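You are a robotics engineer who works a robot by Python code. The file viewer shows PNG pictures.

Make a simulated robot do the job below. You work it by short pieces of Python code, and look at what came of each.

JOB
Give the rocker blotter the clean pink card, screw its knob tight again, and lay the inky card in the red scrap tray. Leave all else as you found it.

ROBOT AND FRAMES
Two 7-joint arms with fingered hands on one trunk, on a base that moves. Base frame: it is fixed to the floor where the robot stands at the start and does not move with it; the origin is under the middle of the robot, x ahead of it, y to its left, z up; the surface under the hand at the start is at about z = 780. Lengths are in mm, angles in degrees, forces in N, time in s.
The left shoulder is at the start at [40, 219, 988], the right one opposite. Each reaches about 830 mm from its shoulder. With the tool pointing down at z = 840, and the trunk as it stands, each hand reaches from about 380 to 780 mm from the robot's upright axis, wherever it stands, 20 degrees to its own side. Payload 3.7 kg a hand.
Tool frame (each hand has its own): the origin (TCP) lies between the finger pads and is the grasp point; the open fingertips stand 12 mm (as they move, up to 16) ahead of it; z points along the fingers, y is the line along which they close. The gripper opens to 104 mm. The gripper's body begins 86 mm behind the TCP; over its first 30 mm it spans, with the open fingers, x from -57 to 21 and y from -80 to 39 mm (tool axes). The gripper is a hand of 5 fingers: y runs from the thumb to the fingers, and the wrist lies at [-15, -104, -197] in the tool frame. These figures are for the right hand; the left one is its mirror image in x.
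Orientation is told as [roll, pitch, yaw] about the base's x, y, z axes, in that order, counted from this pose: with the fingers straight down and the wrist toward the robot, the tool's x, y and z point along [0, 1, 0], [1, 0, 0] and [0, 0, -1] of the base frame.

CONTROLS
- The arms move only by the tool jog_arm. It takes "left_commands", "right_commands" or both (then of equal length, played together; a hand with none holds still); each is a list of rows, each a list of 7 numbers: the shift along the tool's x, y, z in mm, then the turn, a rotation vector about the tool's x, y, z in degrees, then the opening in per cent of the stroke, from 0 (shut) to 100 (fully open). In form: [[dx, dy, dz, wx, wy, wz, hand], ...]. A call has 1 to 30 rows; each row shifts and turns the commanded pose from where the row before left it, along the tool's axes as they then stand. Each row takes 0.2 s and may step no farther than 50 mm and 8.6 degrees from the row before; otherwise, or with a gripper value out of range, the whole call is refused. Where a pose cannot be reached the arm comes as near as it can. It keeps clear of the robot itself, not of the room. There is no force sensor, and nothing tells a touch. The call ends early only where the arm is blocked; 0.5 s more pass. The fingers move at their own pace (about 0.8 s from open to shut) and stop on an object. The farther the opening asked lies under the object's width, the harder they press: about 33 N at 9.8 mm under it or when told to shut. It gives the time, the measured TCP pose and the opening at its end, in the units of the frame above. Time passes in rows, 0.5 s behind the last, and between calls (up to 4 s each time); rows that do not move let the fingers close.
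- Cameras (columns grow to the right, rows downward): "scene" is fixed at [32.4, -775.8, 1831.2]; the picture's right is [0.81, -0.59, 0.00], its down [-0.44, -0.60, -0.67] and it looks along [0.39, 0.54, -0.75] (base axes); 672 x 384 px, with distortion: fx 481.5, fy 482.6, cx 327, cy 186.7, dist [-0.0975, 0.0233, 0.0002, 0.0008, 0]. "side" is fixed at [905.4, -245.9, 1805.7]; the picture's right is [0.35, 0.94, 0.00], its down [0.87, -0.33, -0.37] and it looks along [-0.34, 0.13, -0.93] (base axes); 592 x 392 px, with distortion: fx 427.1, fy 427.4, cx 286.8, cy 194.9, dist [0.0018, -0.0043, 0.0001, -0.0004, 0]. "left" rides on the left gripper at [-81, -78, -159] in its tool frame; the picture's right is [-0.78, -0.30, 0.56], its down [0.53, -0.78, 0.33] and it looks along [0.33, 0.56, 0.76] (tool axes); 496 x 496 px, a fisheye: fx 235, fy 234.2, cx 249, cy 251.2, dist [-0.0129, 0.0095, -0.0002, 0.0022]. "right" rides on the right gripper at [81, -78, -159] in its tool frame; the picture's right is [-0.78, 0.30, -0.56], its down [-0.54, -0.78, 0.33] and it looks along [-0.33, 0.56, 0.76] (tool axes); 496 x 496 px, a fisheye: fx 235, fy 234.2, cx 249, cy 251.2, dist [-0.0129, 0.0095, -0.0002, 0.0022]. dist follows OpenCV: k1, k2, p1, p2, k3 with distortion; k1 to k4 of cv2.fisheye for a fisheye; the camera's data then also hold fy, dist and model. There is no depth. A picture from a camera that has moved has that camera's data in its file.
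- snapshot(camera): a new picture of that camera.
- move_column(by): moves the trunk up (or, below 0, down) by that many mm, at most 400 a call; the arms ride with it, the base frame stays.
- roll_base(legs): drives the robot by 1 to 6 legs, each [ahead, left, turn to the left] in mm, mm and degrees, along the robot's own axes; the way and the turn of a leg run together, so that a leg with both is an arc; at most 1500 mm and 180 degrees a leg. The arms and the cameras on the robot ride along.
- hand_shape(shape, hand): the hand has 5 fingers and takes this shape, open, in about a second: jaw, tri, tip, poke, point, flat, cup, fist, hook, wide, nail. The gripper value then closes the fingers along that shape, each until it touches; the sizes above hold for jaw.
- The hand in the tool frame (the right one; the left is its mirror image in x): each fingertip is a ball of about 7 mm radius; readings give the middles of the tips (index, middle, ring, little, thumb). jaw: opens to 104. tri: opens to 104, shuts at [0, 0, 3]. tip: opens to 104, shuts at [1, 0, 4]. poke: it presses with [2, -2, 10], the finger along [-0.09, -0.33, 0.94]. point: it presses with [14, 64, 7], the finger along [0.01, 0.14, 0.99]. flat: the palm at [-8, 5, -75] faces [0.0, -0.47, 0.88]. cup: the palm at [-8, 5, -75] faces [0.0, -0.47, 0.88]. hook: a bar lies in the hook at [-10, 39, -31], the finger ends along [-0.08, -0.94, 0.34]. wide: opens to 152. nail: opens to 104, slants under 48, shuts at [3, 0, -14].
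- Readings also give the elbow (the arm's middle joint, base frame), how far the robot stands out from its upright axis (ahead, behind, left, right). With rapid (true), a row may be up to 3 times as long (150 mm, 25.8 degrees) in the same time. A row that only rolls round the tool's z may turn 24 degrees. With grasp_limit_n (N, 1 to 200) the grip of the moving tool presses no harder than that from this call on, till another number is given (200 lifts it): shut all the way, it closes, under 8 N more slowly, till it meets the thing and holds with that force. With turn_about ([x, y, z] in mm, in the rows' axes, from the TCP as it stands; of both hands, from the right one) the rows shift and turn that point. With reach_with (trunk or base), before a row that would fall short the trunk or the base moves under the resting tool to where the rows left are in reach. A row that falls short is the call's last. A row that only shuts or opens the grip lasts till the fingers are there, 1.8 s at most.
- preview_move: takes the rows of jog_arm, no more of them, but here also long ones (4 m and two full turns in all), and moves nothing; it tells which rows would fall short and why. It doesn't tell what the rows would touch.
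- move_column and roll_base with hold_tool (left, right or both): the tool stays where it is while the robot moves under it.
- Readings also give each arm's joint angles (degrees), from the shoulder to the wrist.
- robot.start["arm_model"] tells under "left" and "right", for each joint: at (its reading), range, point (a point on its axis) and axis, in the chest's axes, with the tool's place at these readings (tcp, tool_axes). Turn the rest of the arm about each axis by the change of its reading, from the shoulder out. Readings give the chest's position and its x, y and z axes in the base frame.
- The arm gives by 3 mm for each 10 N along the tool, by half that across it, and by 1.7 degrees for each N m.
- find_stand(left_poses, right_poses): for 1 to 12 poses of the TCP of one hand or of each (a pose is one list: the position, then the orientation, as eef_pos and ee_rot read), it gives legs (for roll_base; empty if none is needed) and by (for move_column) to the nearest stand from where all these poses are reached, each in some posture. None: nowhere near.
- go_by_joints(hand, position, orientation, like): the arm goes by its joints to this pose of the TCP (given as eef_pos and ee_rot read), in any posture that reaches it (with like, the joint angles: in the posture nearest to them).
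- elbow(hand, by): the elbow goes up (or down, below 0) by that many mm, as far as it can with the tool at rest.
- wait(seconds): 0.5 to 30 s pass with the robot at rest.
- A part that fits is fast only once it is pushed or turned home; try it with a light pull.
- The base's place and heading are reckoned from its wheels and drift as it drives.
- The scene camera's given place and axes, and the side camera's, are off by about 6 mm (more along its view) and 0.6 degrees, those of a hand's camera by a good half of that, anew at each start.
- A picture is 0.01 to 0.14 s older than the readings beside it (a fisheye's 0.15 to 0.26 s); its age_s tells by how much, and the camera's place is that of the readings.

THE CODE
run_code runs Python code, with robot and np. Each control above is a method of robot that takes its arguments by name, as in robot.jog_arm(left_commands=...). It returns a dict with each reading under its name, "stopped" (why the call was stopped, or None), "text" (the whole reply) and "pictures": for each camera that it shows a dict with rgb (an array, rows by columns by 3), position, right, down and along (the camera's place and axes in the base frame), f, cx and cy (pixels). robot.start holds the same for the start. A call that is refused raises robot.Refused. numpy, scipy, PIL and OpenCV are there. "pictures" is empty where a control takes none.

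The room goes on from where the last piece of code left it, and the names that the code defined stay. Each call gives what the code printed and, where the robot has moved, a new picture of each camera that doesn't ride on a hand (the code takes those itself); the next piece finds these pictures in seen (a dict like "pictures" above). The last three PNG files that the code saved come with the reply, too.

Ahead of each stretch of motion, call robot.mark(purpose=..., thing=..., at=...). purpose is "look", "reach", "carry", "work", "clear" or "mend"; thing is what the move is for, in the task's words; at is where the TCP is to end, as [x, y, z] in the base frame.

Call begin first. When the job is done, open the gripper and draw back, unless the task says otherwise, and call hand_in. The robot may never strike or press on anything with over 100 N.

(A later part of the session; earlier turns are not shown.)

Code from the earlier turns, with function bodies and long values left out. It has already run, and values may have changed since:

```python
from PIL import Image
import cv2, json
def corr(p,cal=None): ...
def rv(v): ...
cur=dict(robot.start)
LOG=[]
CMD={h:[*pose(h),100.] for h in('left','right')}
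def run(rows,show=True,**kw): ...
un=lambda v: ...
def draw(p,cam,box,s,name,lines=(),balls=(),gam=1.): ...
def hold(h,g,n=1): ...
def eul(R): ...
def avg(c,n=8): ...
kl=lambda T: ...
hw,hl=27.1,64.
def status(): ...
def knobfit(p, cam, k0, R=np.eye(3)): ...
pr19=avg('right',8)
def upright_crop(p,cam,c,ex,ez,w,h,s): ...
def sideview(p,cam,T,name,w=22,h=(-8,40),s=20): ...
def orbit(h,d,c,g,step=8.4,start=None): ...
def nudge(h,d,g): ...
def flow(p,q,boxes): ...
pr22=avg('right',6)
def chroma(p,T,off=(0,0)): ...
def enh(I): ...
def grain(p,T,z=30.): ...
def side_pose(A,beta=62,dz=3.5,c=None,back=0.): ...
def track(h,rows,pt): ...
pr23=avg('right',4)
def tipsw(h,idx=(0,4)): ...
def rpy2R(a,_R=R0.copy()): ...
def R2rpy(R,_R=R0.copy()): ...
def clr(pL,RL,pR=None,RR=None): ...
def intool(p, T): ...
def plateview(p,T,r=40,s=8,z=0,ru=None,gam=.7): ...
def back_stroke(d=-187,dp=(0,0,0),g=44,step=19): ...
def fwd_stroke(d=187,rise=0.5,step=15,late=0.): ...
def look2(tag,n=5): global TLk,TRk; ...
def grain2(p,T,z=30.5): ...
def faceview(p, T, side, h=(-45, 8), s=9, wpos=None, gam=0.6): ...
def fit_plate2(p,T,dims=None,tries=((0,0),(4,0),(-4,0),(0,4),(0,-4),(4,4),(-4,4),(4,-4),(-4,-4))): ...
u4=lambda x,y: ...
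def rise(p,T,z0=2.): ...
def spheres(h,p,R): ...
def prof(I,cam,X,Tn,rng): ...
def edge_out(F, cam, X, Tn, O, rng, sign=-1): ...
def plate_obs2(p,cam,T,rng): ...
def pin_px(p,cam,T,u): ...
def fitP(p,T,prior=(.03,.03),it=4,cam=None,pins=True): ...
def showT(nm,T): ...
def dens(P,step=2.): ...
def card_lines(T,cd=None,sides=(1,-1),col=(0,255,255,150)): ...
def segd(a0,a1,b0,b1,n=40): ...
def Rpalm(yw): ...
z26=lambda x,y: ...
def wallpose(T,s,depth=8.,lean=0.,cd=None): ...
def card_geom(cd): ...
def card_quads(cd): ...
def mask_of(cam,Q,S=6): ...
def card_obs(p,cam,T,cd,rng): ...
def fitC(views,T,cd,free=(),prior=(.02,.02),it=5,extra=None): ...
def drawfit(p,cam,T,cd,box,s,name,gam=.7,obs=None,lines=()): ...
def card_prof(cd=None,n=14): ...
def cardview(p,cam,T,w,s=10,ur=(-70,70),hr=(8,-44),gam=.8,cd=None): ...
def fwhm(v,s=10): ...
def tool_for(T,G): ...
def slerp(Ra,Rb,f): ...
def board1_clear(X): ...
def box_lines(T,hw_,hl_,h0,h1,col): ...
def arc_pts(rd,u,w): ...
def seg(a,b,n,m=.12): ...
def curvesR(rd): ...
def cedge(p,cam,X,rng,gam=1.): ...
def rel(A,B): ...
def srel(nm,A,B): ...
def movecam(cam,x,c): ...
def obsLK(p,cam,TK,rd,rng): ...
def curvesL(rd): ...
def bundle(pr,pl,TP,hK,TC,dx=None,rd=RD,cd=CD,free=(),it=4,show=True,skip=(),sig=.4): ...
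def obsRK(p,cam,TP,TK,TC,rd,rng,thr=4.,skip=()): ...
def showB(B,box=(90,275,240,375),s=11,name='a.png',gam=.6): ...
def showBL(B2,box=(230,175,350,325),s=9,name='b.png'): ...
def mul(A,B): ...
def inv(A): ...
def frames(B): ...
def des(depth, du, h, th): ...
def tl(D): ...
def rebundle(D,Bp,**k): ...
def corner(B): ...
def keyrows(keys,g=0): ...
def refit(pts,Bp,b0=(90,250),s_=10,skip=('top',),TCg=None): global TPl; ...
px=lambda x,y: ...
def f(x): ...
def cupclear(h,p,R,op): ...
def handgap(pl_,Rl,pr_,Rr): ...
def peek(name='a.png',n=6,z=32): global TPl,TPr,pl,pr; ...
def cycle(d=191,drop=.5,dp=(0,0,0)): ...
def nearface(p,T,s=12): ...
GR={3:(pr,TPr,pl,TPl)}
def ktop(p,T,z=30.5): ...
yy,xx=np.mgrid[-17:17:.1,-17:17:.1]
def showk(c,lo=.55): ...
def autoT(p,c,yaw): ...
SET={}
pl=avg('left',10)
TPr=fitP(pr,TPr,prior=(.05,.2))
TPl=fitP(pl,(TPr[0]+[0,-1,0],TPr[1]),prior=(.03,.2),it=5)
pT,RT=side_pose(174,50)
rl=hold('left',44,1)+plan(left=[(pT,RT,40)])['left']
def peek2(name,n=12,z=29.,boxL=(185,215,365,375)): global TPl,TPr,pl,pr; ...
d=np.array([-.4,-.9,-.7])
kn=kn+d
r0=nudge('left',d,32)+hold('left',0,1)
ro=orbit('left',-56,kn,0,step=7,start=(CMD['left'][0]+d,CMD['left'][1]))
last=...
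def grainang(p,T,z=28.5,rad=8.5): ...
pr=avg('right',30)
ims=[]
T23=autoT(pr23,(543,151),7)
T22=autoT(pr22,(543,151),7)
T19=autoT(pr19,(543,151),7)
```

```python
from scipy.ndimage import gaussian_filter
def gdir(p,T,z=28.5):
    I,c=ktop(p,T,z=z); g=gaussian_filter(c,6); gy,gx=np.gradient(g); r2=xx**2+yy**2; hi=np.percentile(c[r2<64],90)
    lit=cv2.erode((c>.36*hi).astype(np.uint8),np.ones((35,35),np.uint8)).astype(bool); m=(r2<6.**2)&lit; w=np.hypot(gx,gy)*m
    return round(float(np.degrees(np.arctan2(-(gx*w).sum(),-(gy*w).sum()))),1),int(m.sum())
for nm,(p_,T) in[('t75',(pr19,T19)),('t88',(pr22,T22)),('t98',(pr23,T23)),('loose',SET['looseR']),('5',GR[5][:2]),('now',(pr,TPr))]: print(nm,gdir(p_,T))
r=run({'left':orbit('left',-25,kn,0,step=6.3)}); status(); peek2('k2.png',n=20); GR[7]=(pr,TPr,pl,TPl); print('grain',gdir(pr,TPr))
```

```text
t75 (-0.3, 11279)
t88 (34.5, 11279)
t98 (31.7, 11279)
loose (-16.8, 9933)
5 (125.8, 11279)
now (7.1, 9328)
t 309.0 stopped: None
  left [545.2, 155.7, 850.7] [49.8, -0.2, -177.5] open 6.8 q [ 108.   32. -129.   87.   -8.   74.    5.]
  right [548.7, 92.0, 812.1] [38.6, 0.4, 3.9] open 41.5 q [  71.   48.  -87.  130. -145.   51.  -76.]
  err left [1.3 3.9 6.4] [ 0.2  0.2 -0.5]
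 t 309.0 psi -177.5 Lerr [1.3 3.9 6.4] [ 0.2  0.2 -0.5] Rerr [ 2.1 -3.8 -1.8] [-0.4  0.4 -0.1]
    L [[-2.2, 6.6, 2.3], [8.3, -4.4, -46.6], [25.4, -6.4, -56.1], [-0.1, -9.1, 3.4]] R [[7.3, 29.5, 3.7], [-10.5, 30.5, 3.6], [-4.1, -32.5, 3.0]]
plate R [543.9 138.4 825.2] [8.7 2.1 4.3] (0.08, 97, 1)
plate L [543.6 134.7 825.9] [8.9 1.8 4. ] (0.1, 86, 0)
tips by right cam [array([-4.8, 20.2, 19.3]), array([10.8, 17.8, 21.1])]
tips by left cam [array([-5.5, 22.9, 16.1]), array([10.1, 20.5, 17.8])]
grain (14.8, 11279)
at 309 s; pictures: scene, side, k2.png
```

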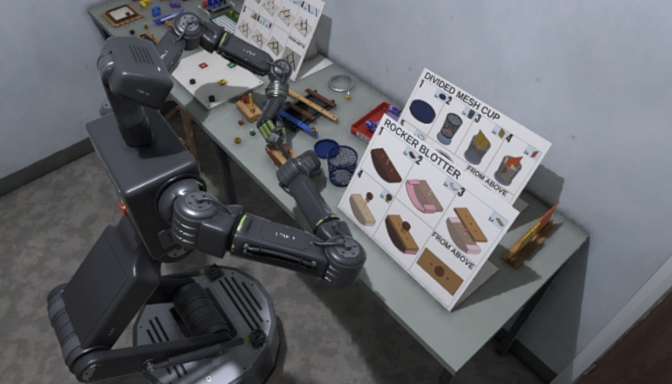

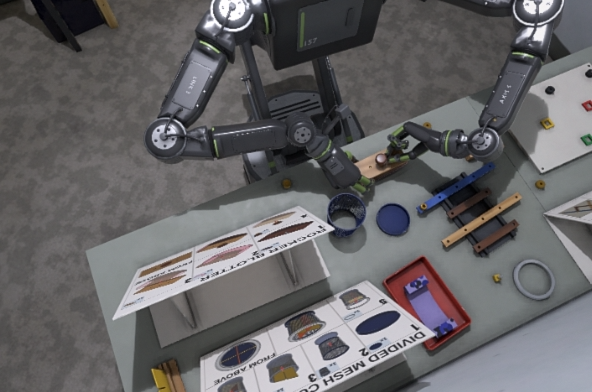

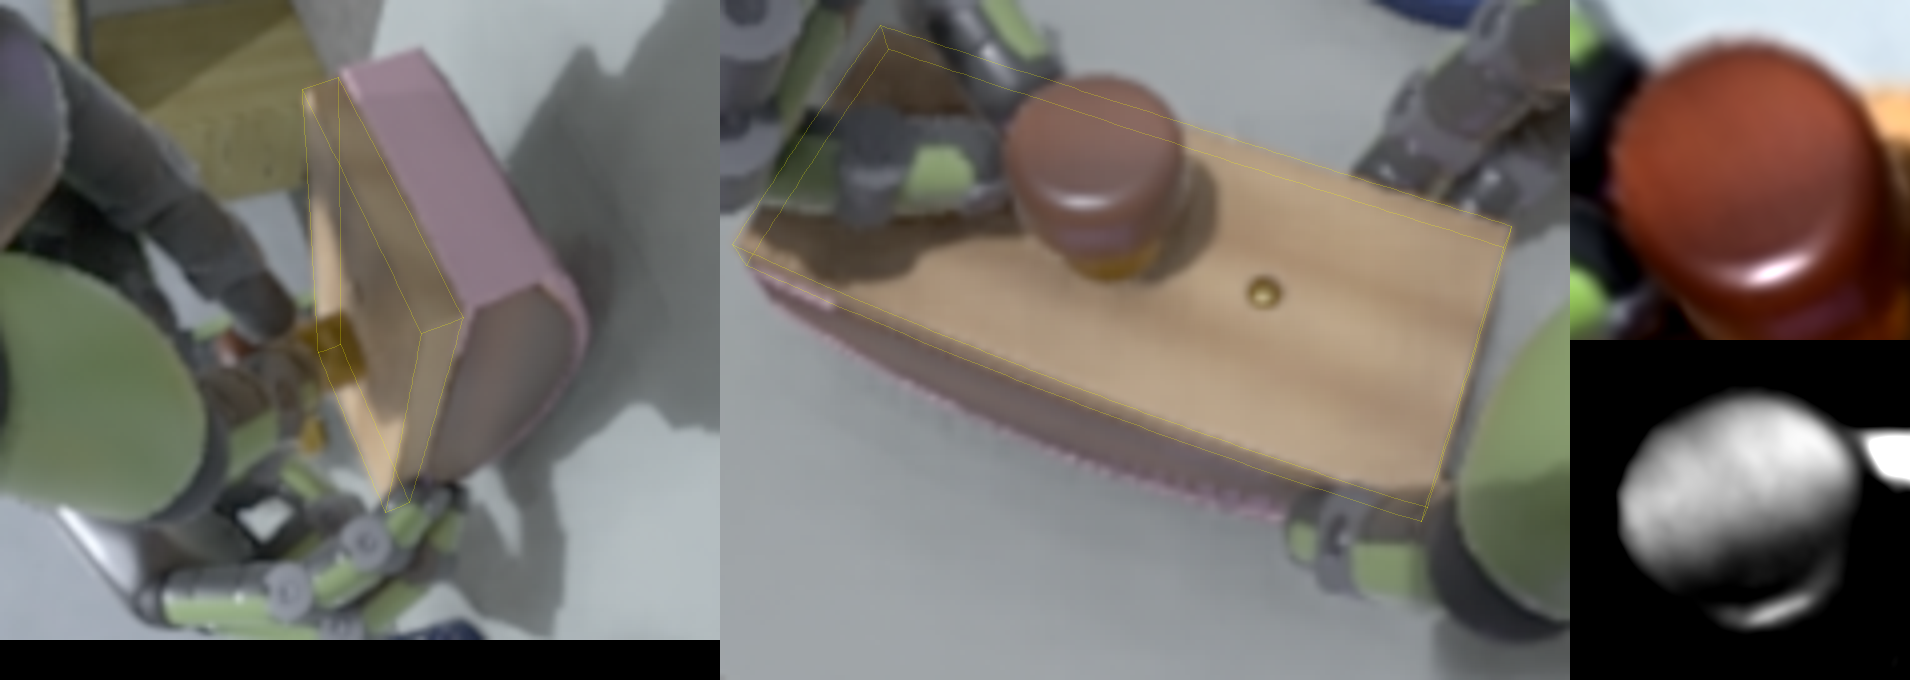

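```python
rows={'left':hold('left',48,1)+orbit('left',32,kn,48,step=8)}
robot.mark(purpose='mend',thing='blotter knob',at=[float(x) for x in side_pose(125,50)[0]])
r=run(rows); status()
TPr=(TPr[0]+[0,5,0],rv([4,2,3])); pr=avg('right',6); TPr=autoT(pr,(544.5,144),3)
best=None
for ro_ in(0,3,6,9):
    T=fitP(pr,(np.array([544.6,150-1.3*ro_,824.5]),rv([ro_,2,3])),prior=(.02,.05),it=5); sc=fitP.info[0]/fitP.info[1]
    if best is None or sc<best[0]: best=(sc,T)
TPr=best[1]; peek2('k2.png',n=16); print('grain',gdir(pr,TPr)); gR=intool(pr,TPr)
print('right tips',[rel(gR,(np.array(cur['right_fingertips'][i],float),np.eye(3)))[0].round(1) for i in(0,1,4)])
```

```text
t 311.4 stopped: None
  left [543.0, 152.0, 849.3] [50.2, -0.1, -145.4] open 50.7 q [ 112.   46. -130.  112.   -9.   36.   22.]
  right [548.9, 95.3, 816.0] [38.9, 0.0, 4.1] open 41.4 q [  71.   48.  -87.  130. -145.   51.  -75.]
  err left [0.5 0.7 5. ] [-0.2 -0.  -0.4]
 t 311.4 psi -145.4 Lerr [0.5 0.7 5. ] [-0.2 -0.  -0.4] Rerr [ 2.3 -0.5  2.1] [-0.1 -0.   0.1]
    L [[-0.7, 32.4, 3.7], [8.3, -4.4, -46.6], [25.4, -6.4, -56.1], [-0.1, -33.0, 3.1]] R [[7.3, 29.5, 3.7], [-9.3, 29.1, 2.8], [1.7, -31.7, 2.6]]
plate R [546.2 146.5 824.5] [1.7 4.5 0.1] (0.1, 70, 1)
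plate L [541.8 151.4 829.6] [3.  3.5 2.1] (0.2, 105, 0)
tips by right cam [array([-30.2, -14.2,  20.1]), array([23.5, 23. , 23.9])]
tips by left cam [array([-27.4, -20.1,  15.7]), array([27.6, 15.2, 18.2])]
grain (1.5, 4619)
right tips [array([ 30.7, -40.5,  -4.8]), array([ 32. , -54.2, -14. ]), array([-29.6, -50.1, -11.9])]
at 311 s; pictures: scene, side, k2.png
```

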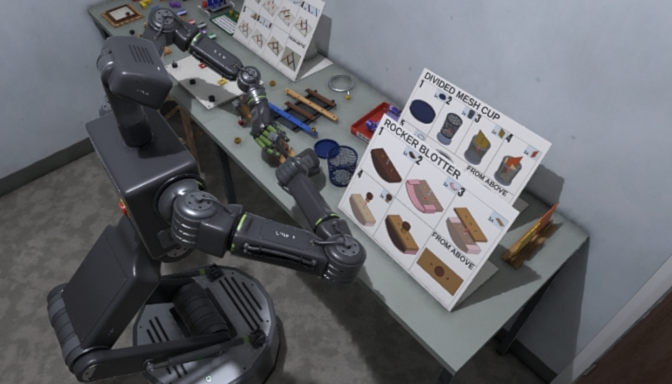

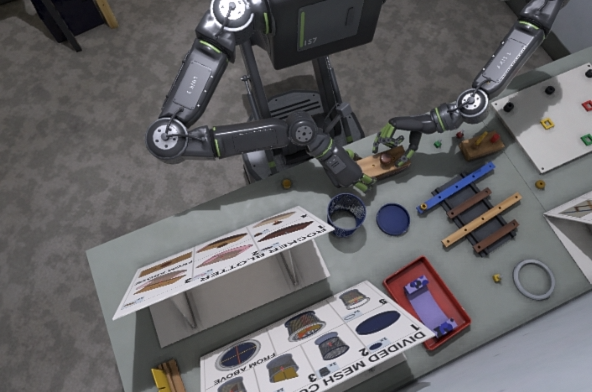

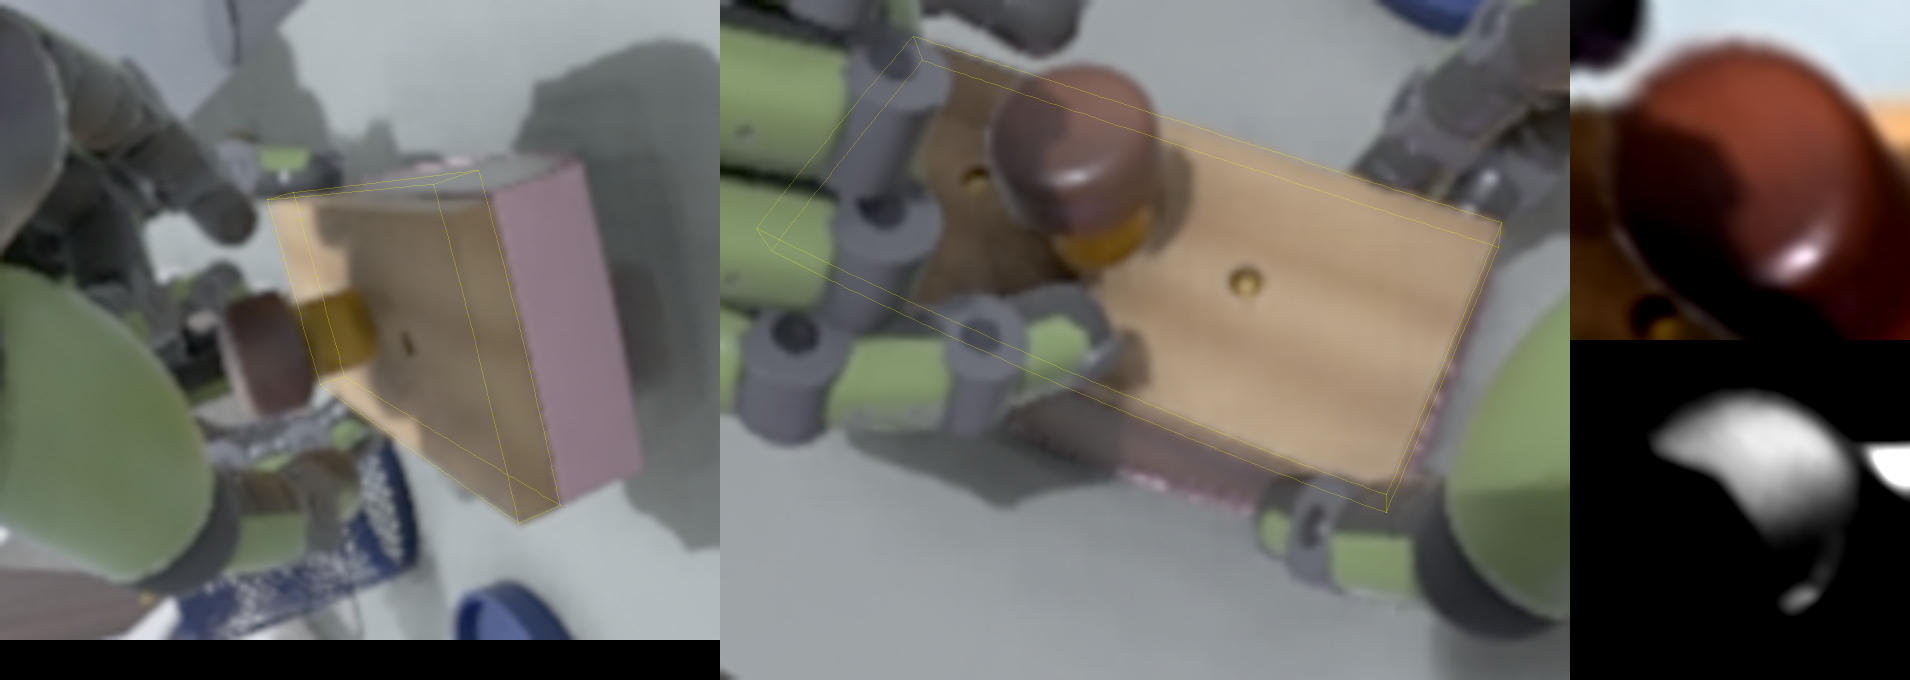

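```python
pr=avg('right',24); pl=avg('left',24); cam=corr(pr)
T=fitP(pr,(np.array([545.,146.5,824.4]),rv([1.7,2.2,2.2])),prior=(.1,1.),it=5); showT('R',T); TPr=T
k,res,n=knobfit(pr,cam,T[0]+T[1]@[0,0,22.5],T[1]); print('knob',k.round(1),(T[0]+T[1]@[0,0,22.5]).round(1),res,n)
tp=tipsw('left'); print([t.round(1) for t in tp],((tp[0]+tp[1])/2).round(1))
a=np.linspace(0,2*np.pi,50); ring=lambda h,r:np.c_[r*np.cos(a),r*np.sin(a),np.full(50,h)]@T[1].T+T[0]
draw(pr,cam,np.array([130,215,275,345]),11,'m1.png',gam=.6,lines=box_lines(T,hw,hl,0,-7.4,(255,255,0,90))+[ring(28,12.5),ring(17,13)],balls=[(t,7) for t in tp])
cl=corr(pl); best=None
TL=fitP(pl,(T[0]+[-1.5,0,0],T[1]),prior=(.1,1.),it=5); showT('L',TL); ringL=lambda h,r:np.c_[r*np.cos(a),r*np.sin(a),np.full(50,h)]@TL[1].T+TL[0]
draw(pl,cl,np.array([205,240,360,360]),10,'m2.png',gam=.6,lines=box_lines(TL,hw,hl,0,-7.4,(255,255,0,90))+[ringL(28,12.5),ringL(17,13),ringL(0,8.7)],balls=[(t,7) for t in tp])
```

```text
R [547.1 146.9 822.1] [1.7 2.8 0.1] (0.11, 71, 1)
knob [548.9 146.5 844.6] [548.2 146.2 844.6] 0.07500872840568557 32
[array([517.7, 131.6, 846.5]), array([571.5, 168.8, 847.2])] [544.6 150.2 846.8]
L [542.1 144.7 828.7] [3.4 2.6 2.4] (0.12, 102, 0)
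at 311 s; pictures: m1.png, m2.png
```

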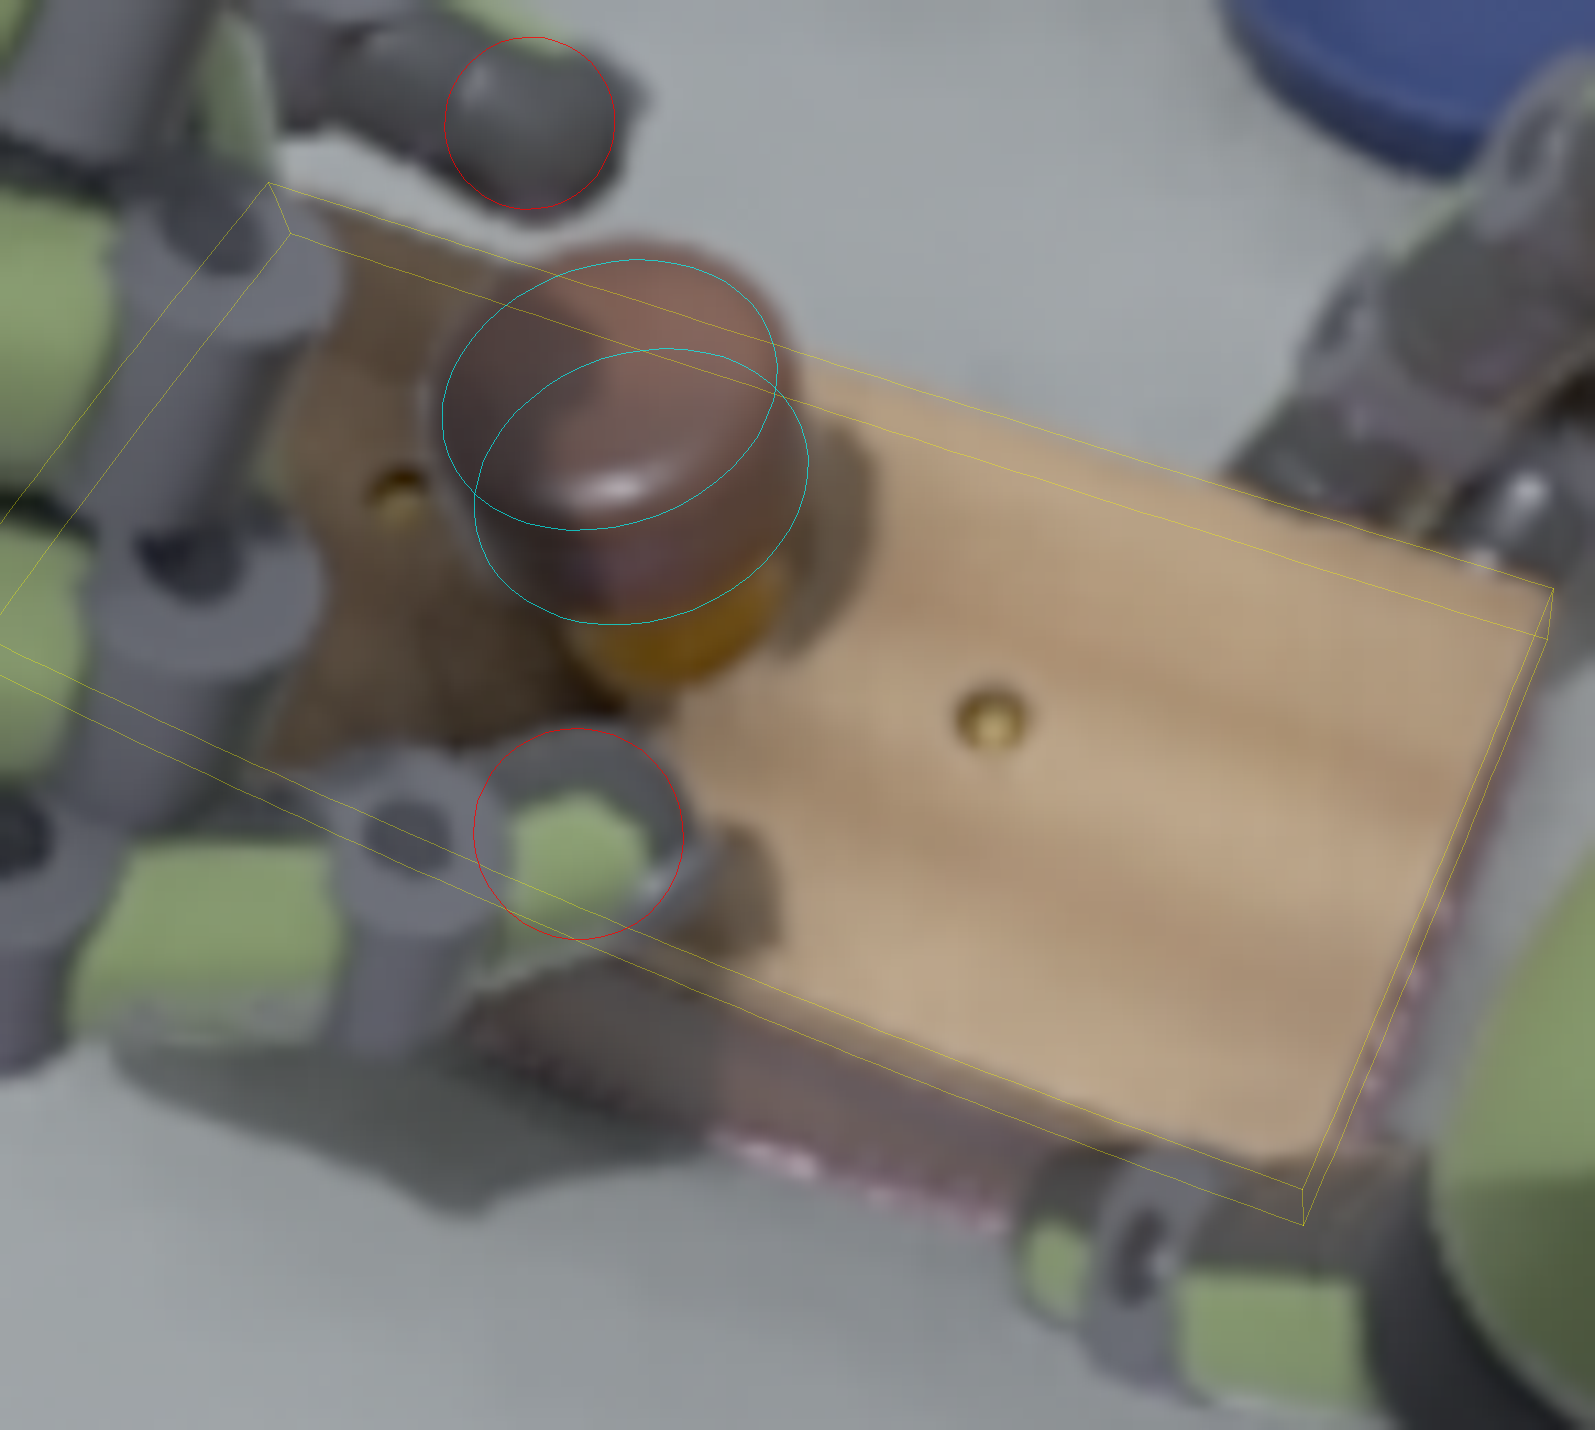

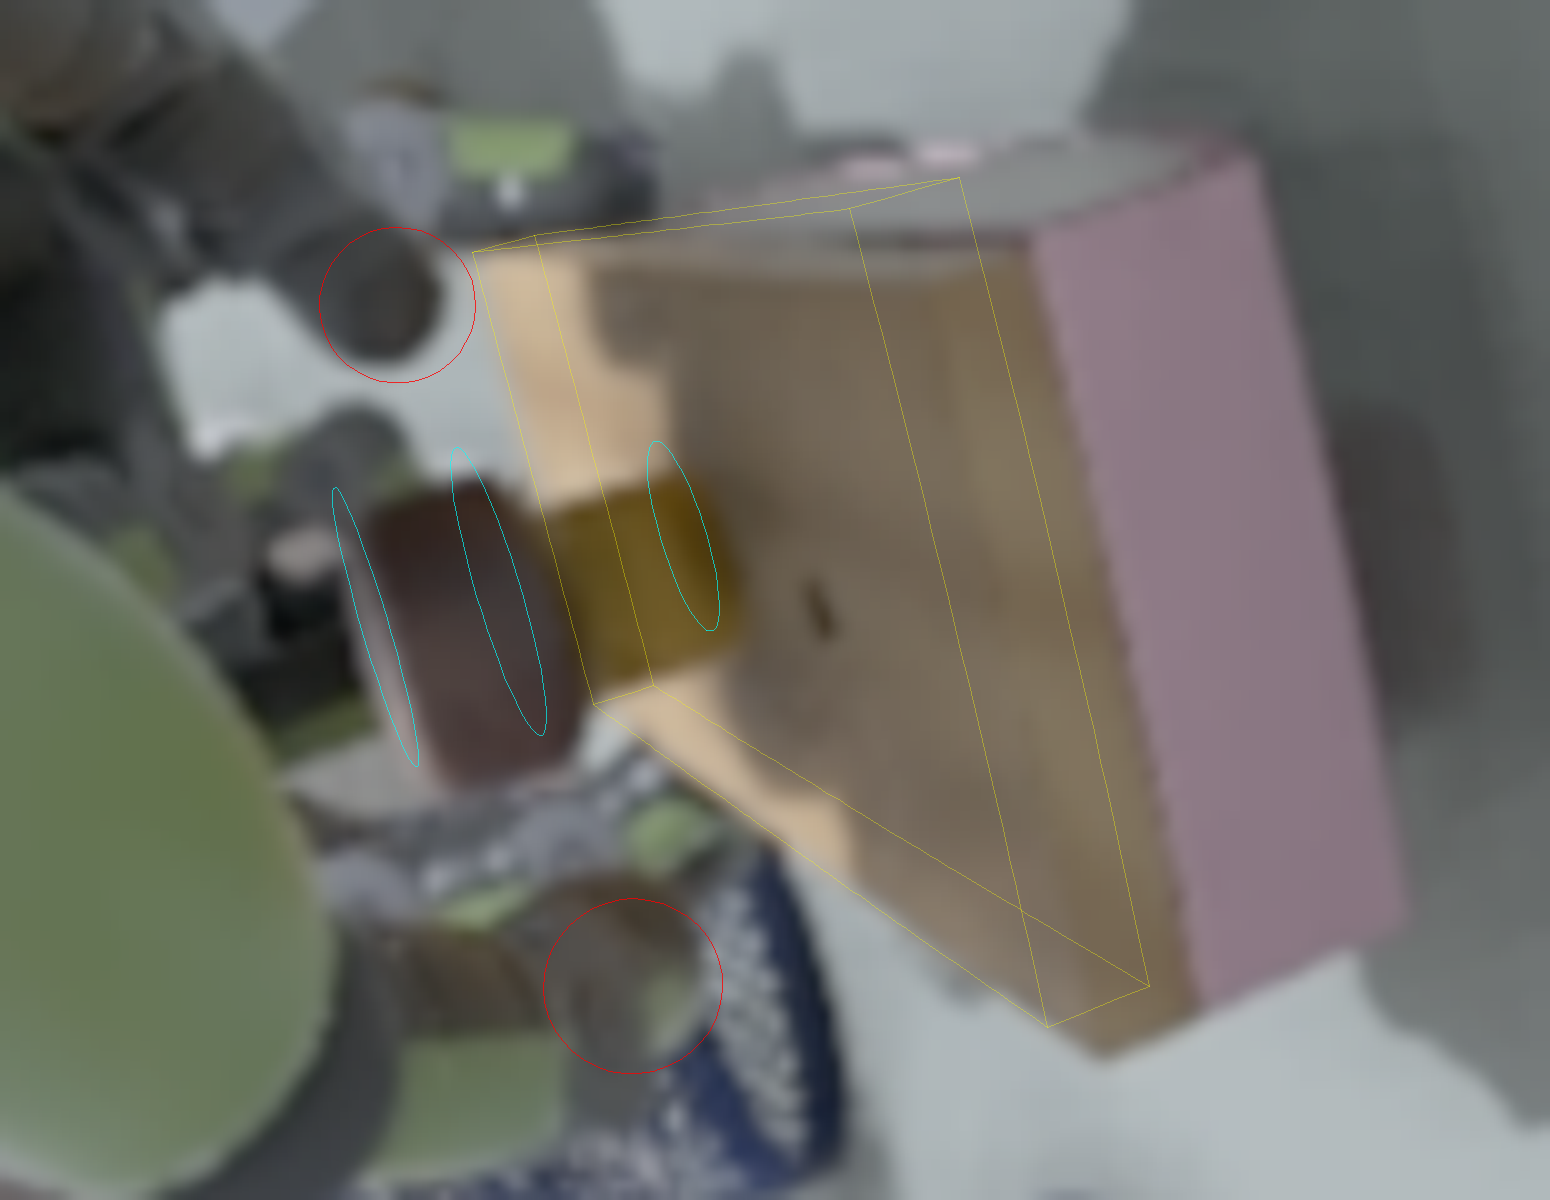

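```python
f=-np.array([np.cos(np.radians(125)),np.sin(np.radians(125)),0]); sd=np.array([-f[1],f[0],0])
d=f*8.0+sd*(-.4)+[0,0,.7]; kn=kn+f*6+sd*(-.4)+[0,0,.7]
def twist(deg,n,adv,start):
    ro=orbit('left',-deg,kn,0,step=deg/n+1e-6,start=start)
    for v in ro: v[0]+=.64*adv/n; v[2]+=.77*adv/n
    return ro
r0=nudge('left',d*.6,40)+nudge('left',d*.4,32)+hold('left',0,1)
ro=twist(28,4,1.5,(CMD['left'][0]+d,CMD['left'][1]))
robot.mark(purpose='work',thing='blotter knob',at=[float(x) for x in side_pose(97,50)[0]])
r=run({'left':r0+ro},grasp_limit_n=40); status()
def knobview(name,n=16):
    global pr,TPr
    pr=avg('right',n); cam=corr(pr); best=None
    for ro_ in(-6,-3,0,3,6,9):
        T=fitP(pr,(np.array([545.5,148.5-1.3*ro_,824.5]),rv([ro_,2,2])),prior=(.04,.15),it=4); sc=fitP.info[0]/fitP.info[1]**2
        if best is None or sc<best[0]: best=(sc,T,fitP.info)
    T=TPr=best[1]; print('plate',T[0].round(1),eul(T[1]).round(1),best[2]); tp=tipsw('left')
    k,res,n=knobfit(pr,cam,T[0]+T[1]@[0,0,22.5],T[1]); k=k+(cam['position']-k)*(846.8-k[2])/(cam['position'][2]-k[2]); z=CMD['left'][1][:,2]; f=un(z*[1,1,0]); o=k-(tp[0]+tp[1])/2
    print('knob',k.round(1),'ahead of tips',round(o@f,1),'sideways',round(o@[-f[1],f[0],0],1),'up',round(o[2],1),'grain',gdir(pr,T))
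    I,c=ktop(pr,T,z=28.5); kk=np.vstack([np.clip((I-25)*2.4,0,255),showk(c,.4)]).astype(np.uint8)
    b=np.array(draw(pr,cam,np.array([112,214,285,350]),5,None,lines=box_lines(T,hw,hl,0,-7.4,(255,255,0,60)),balls=[(t,7) for t in tp],gam=.6))
    Image.fromarray(np.hstack([b,kk])).resize((1808,1020),Image.BICUBIC).save(name); return k
k=knobview('m3.png')
```

```text
t 314.0 stopped: None
  left [548.1, 141.9, 849.5] [50.1, 0.1, -173.7] open 7.2 q [ 105.   33. -123.   89.  -11.   69.   11.]
  right [546.3, 96.7, 816.3] [39.3, -0.2, 4.5] open 41.1 q [  71.   48.  -87.  130. -145.   51.  -75.]
  err left [ 0.5 -1.4  4.5] [-0.1 -0.1 -0.7]
 t 314.0 psi -173.7 Lerr [ 0.5 -1.4  4.5] [-0.1 -0.1 -0.7] Rerr [-0.3  0.9  2.4] [ 0.3 -0.2  0.5]
    L [[0.0, 14.7, 4.4], [8.3, -4.4, -46.6], [25.4, -7.0, -55.0], [0.5, -7.0, 3.3]] R [[7.3, 29.4, 4.4], [-9.0, 30.2, 2.4], [-0.5, -32.4, 2.9]]
plate [541.6 154.3 827. ] [-7.5  5.   1.5] (0.32, 88, 0)
knob [537.8 152.1 846.8] ahead of tips -14.5 sideways -5.1 up -0.4 grain (61.2, 53)
at 315 s; pictures: scene, side, m3.png
```

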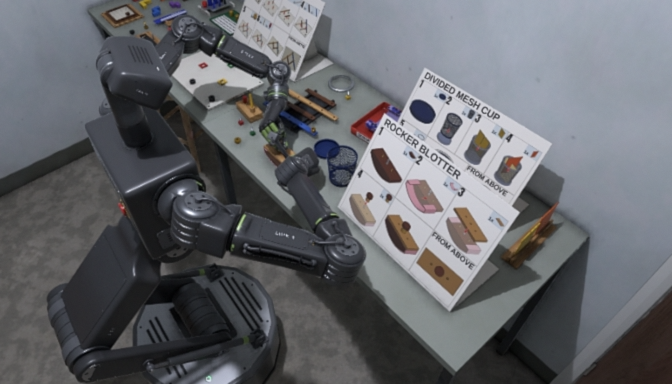

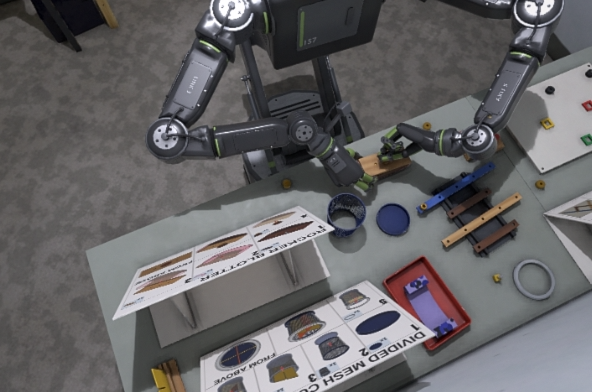

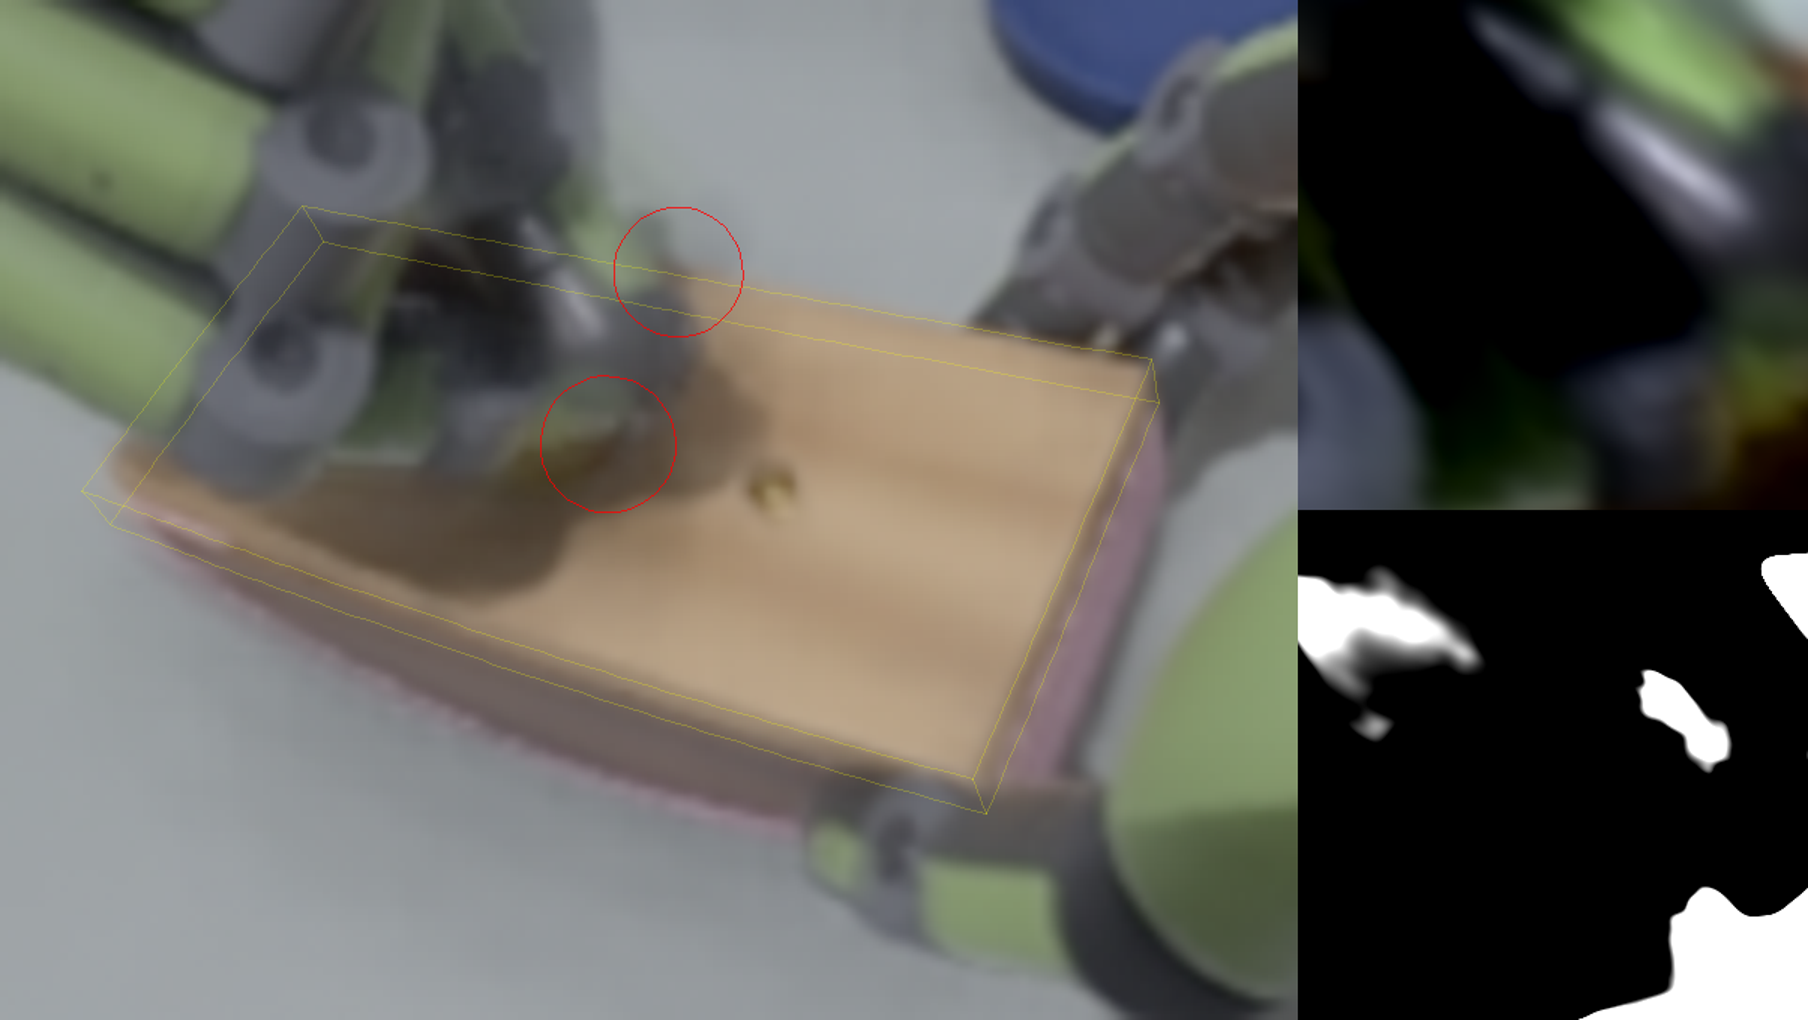

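```python
pr=avg('right',10); pl=avg('left',10); status(); print(cur['left_opening'],cur['left_fingertips'])
Image.fromarray(np.hstack([np.array(draw(p,corr(p),np.array(bx),6,None,gam=.6)) for p,bx in[(pl,(195,214,360,370)),(pr,(105,204,285,360))]])).save('m4.png')
```

```text
t 314.0 psi -173.7 Lerr [ 0.5 -1.4  4.5] [-0.1 -0.1 -0.7] Rerr [-0.3  0.9  2.4] [ 0.3 -0.2  0.5]
    L [[0.0, 14.7, 4.4], [8.3, -4.4, -46.6], [25.4, -7.0, -55.0], [0.5, -7.0, 3.3]] R [[7.3, 29.4, 4.4], [-9.0, 30.2, 2.4], [-0.5, -32.4, 2.9]]
7.2 [[0.0, 14.7, 4.4], [8.3, -4.4, -46.6], [25.4, -7.0, -55.0], [36.2, -7.9, -62.5], [0.5, -7.0, 3.3]]
at 315 s; pictures: none, as the robot has not moved
```

View /workdir/runs/start0/m4.png

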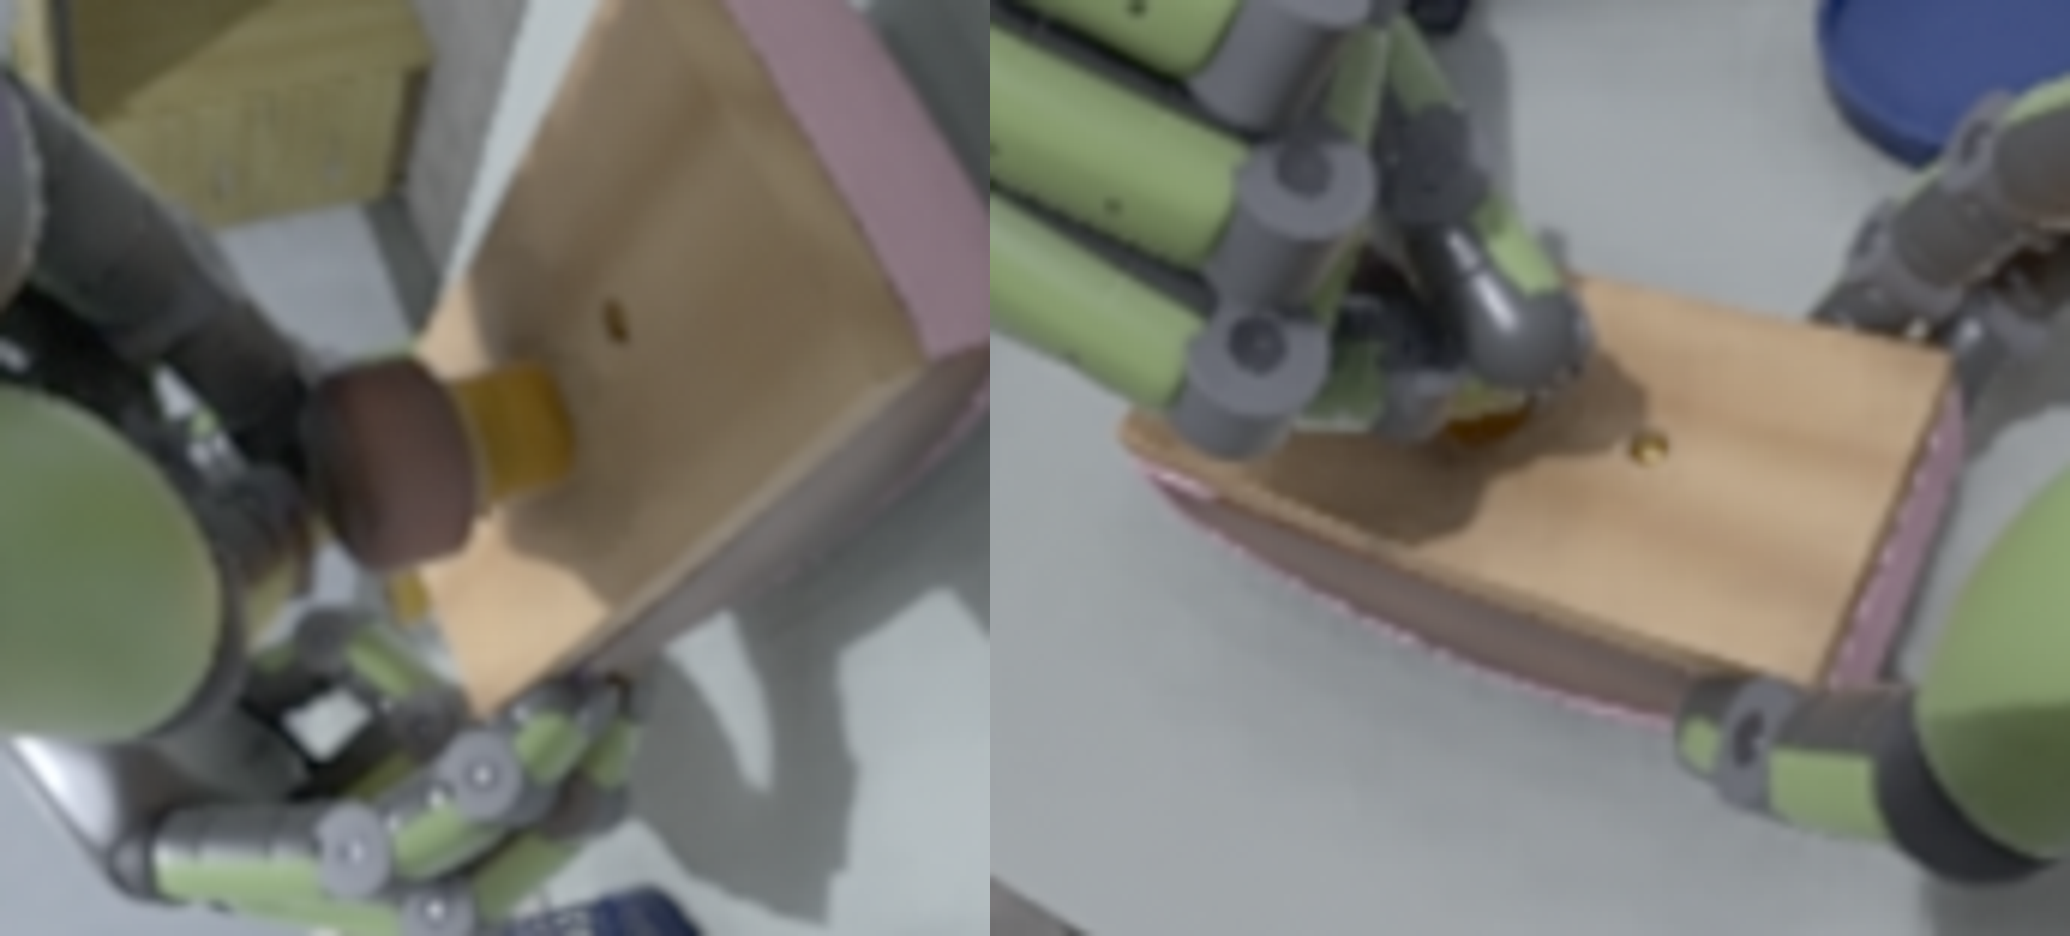

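```python
f=un(CMD['left'][1][:,2]*[1,1,0])
rows={'left':hold('left',55,1)+nudge('left',-f*9+[0,0,1],55)+nudge('left',-f*9+[0,0,1],55)+hold('left',55,1)}
robot.mark(purpose='mend',thing='blotter knob',at=[float(x) for x in CMD['left'][0]-f*18])
r=run(rows); status(); k=knobview('m3.png',n=24); gR=intool(pr,TPr)
print('right tips',[rel(gR,(np.array(cur['right_fingertips'][i],float),np.eye(3)))[0].round(1) for i in(0,1,4)])
```

```text
t 316.9 stopped: None
  left [547.5, 161.5, 852.5] [50.3, 0.0, -173.4] open 58.8 q [ 106.   36. -125.   90.  -12.   70.    9.]
  right [547.1, 96.6, 816.3] [39.1, 0.0, 4.3] open 41.2 q [  71.   48.  -87.  130. -145.   51.  -75.]
  err left [2.  0.4 5.5] [-0.3 -0.  -0.4]
 t 316.9 psi -173.4 Lerr [2.  0.4 5.5] [-0.3 -0.  -0.4] Rerr [0.5 0.8 2.4] [0.1 0.  0.3]
    L [[0.2, 35.6, 4.0], [9.4, -2.6, -47.2], [25.3, -7.0, -56.3], [0.0, -37.0, 3.1]] R [[8.8, 29.6, 4.7], [-9.4, 30.3, 4.2], [-0.8, -31.1, 3.3]]
plate [542. 150. 822.] [-1.7  0.4  4.9] (0.09, 97, 2)
knob [540.7 148.9 846.8] ahead of tips 8.9 sideways -9.0 up -3.5 grain (14.7, 11279)
right tips [array([ 30.6, -42.9,  -6.9]), array([ 31.2, -57. , -18.4]), array([-30.1, -50.4, -12.4])]
at 317 s; pictures: scene, side, m3.png
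```

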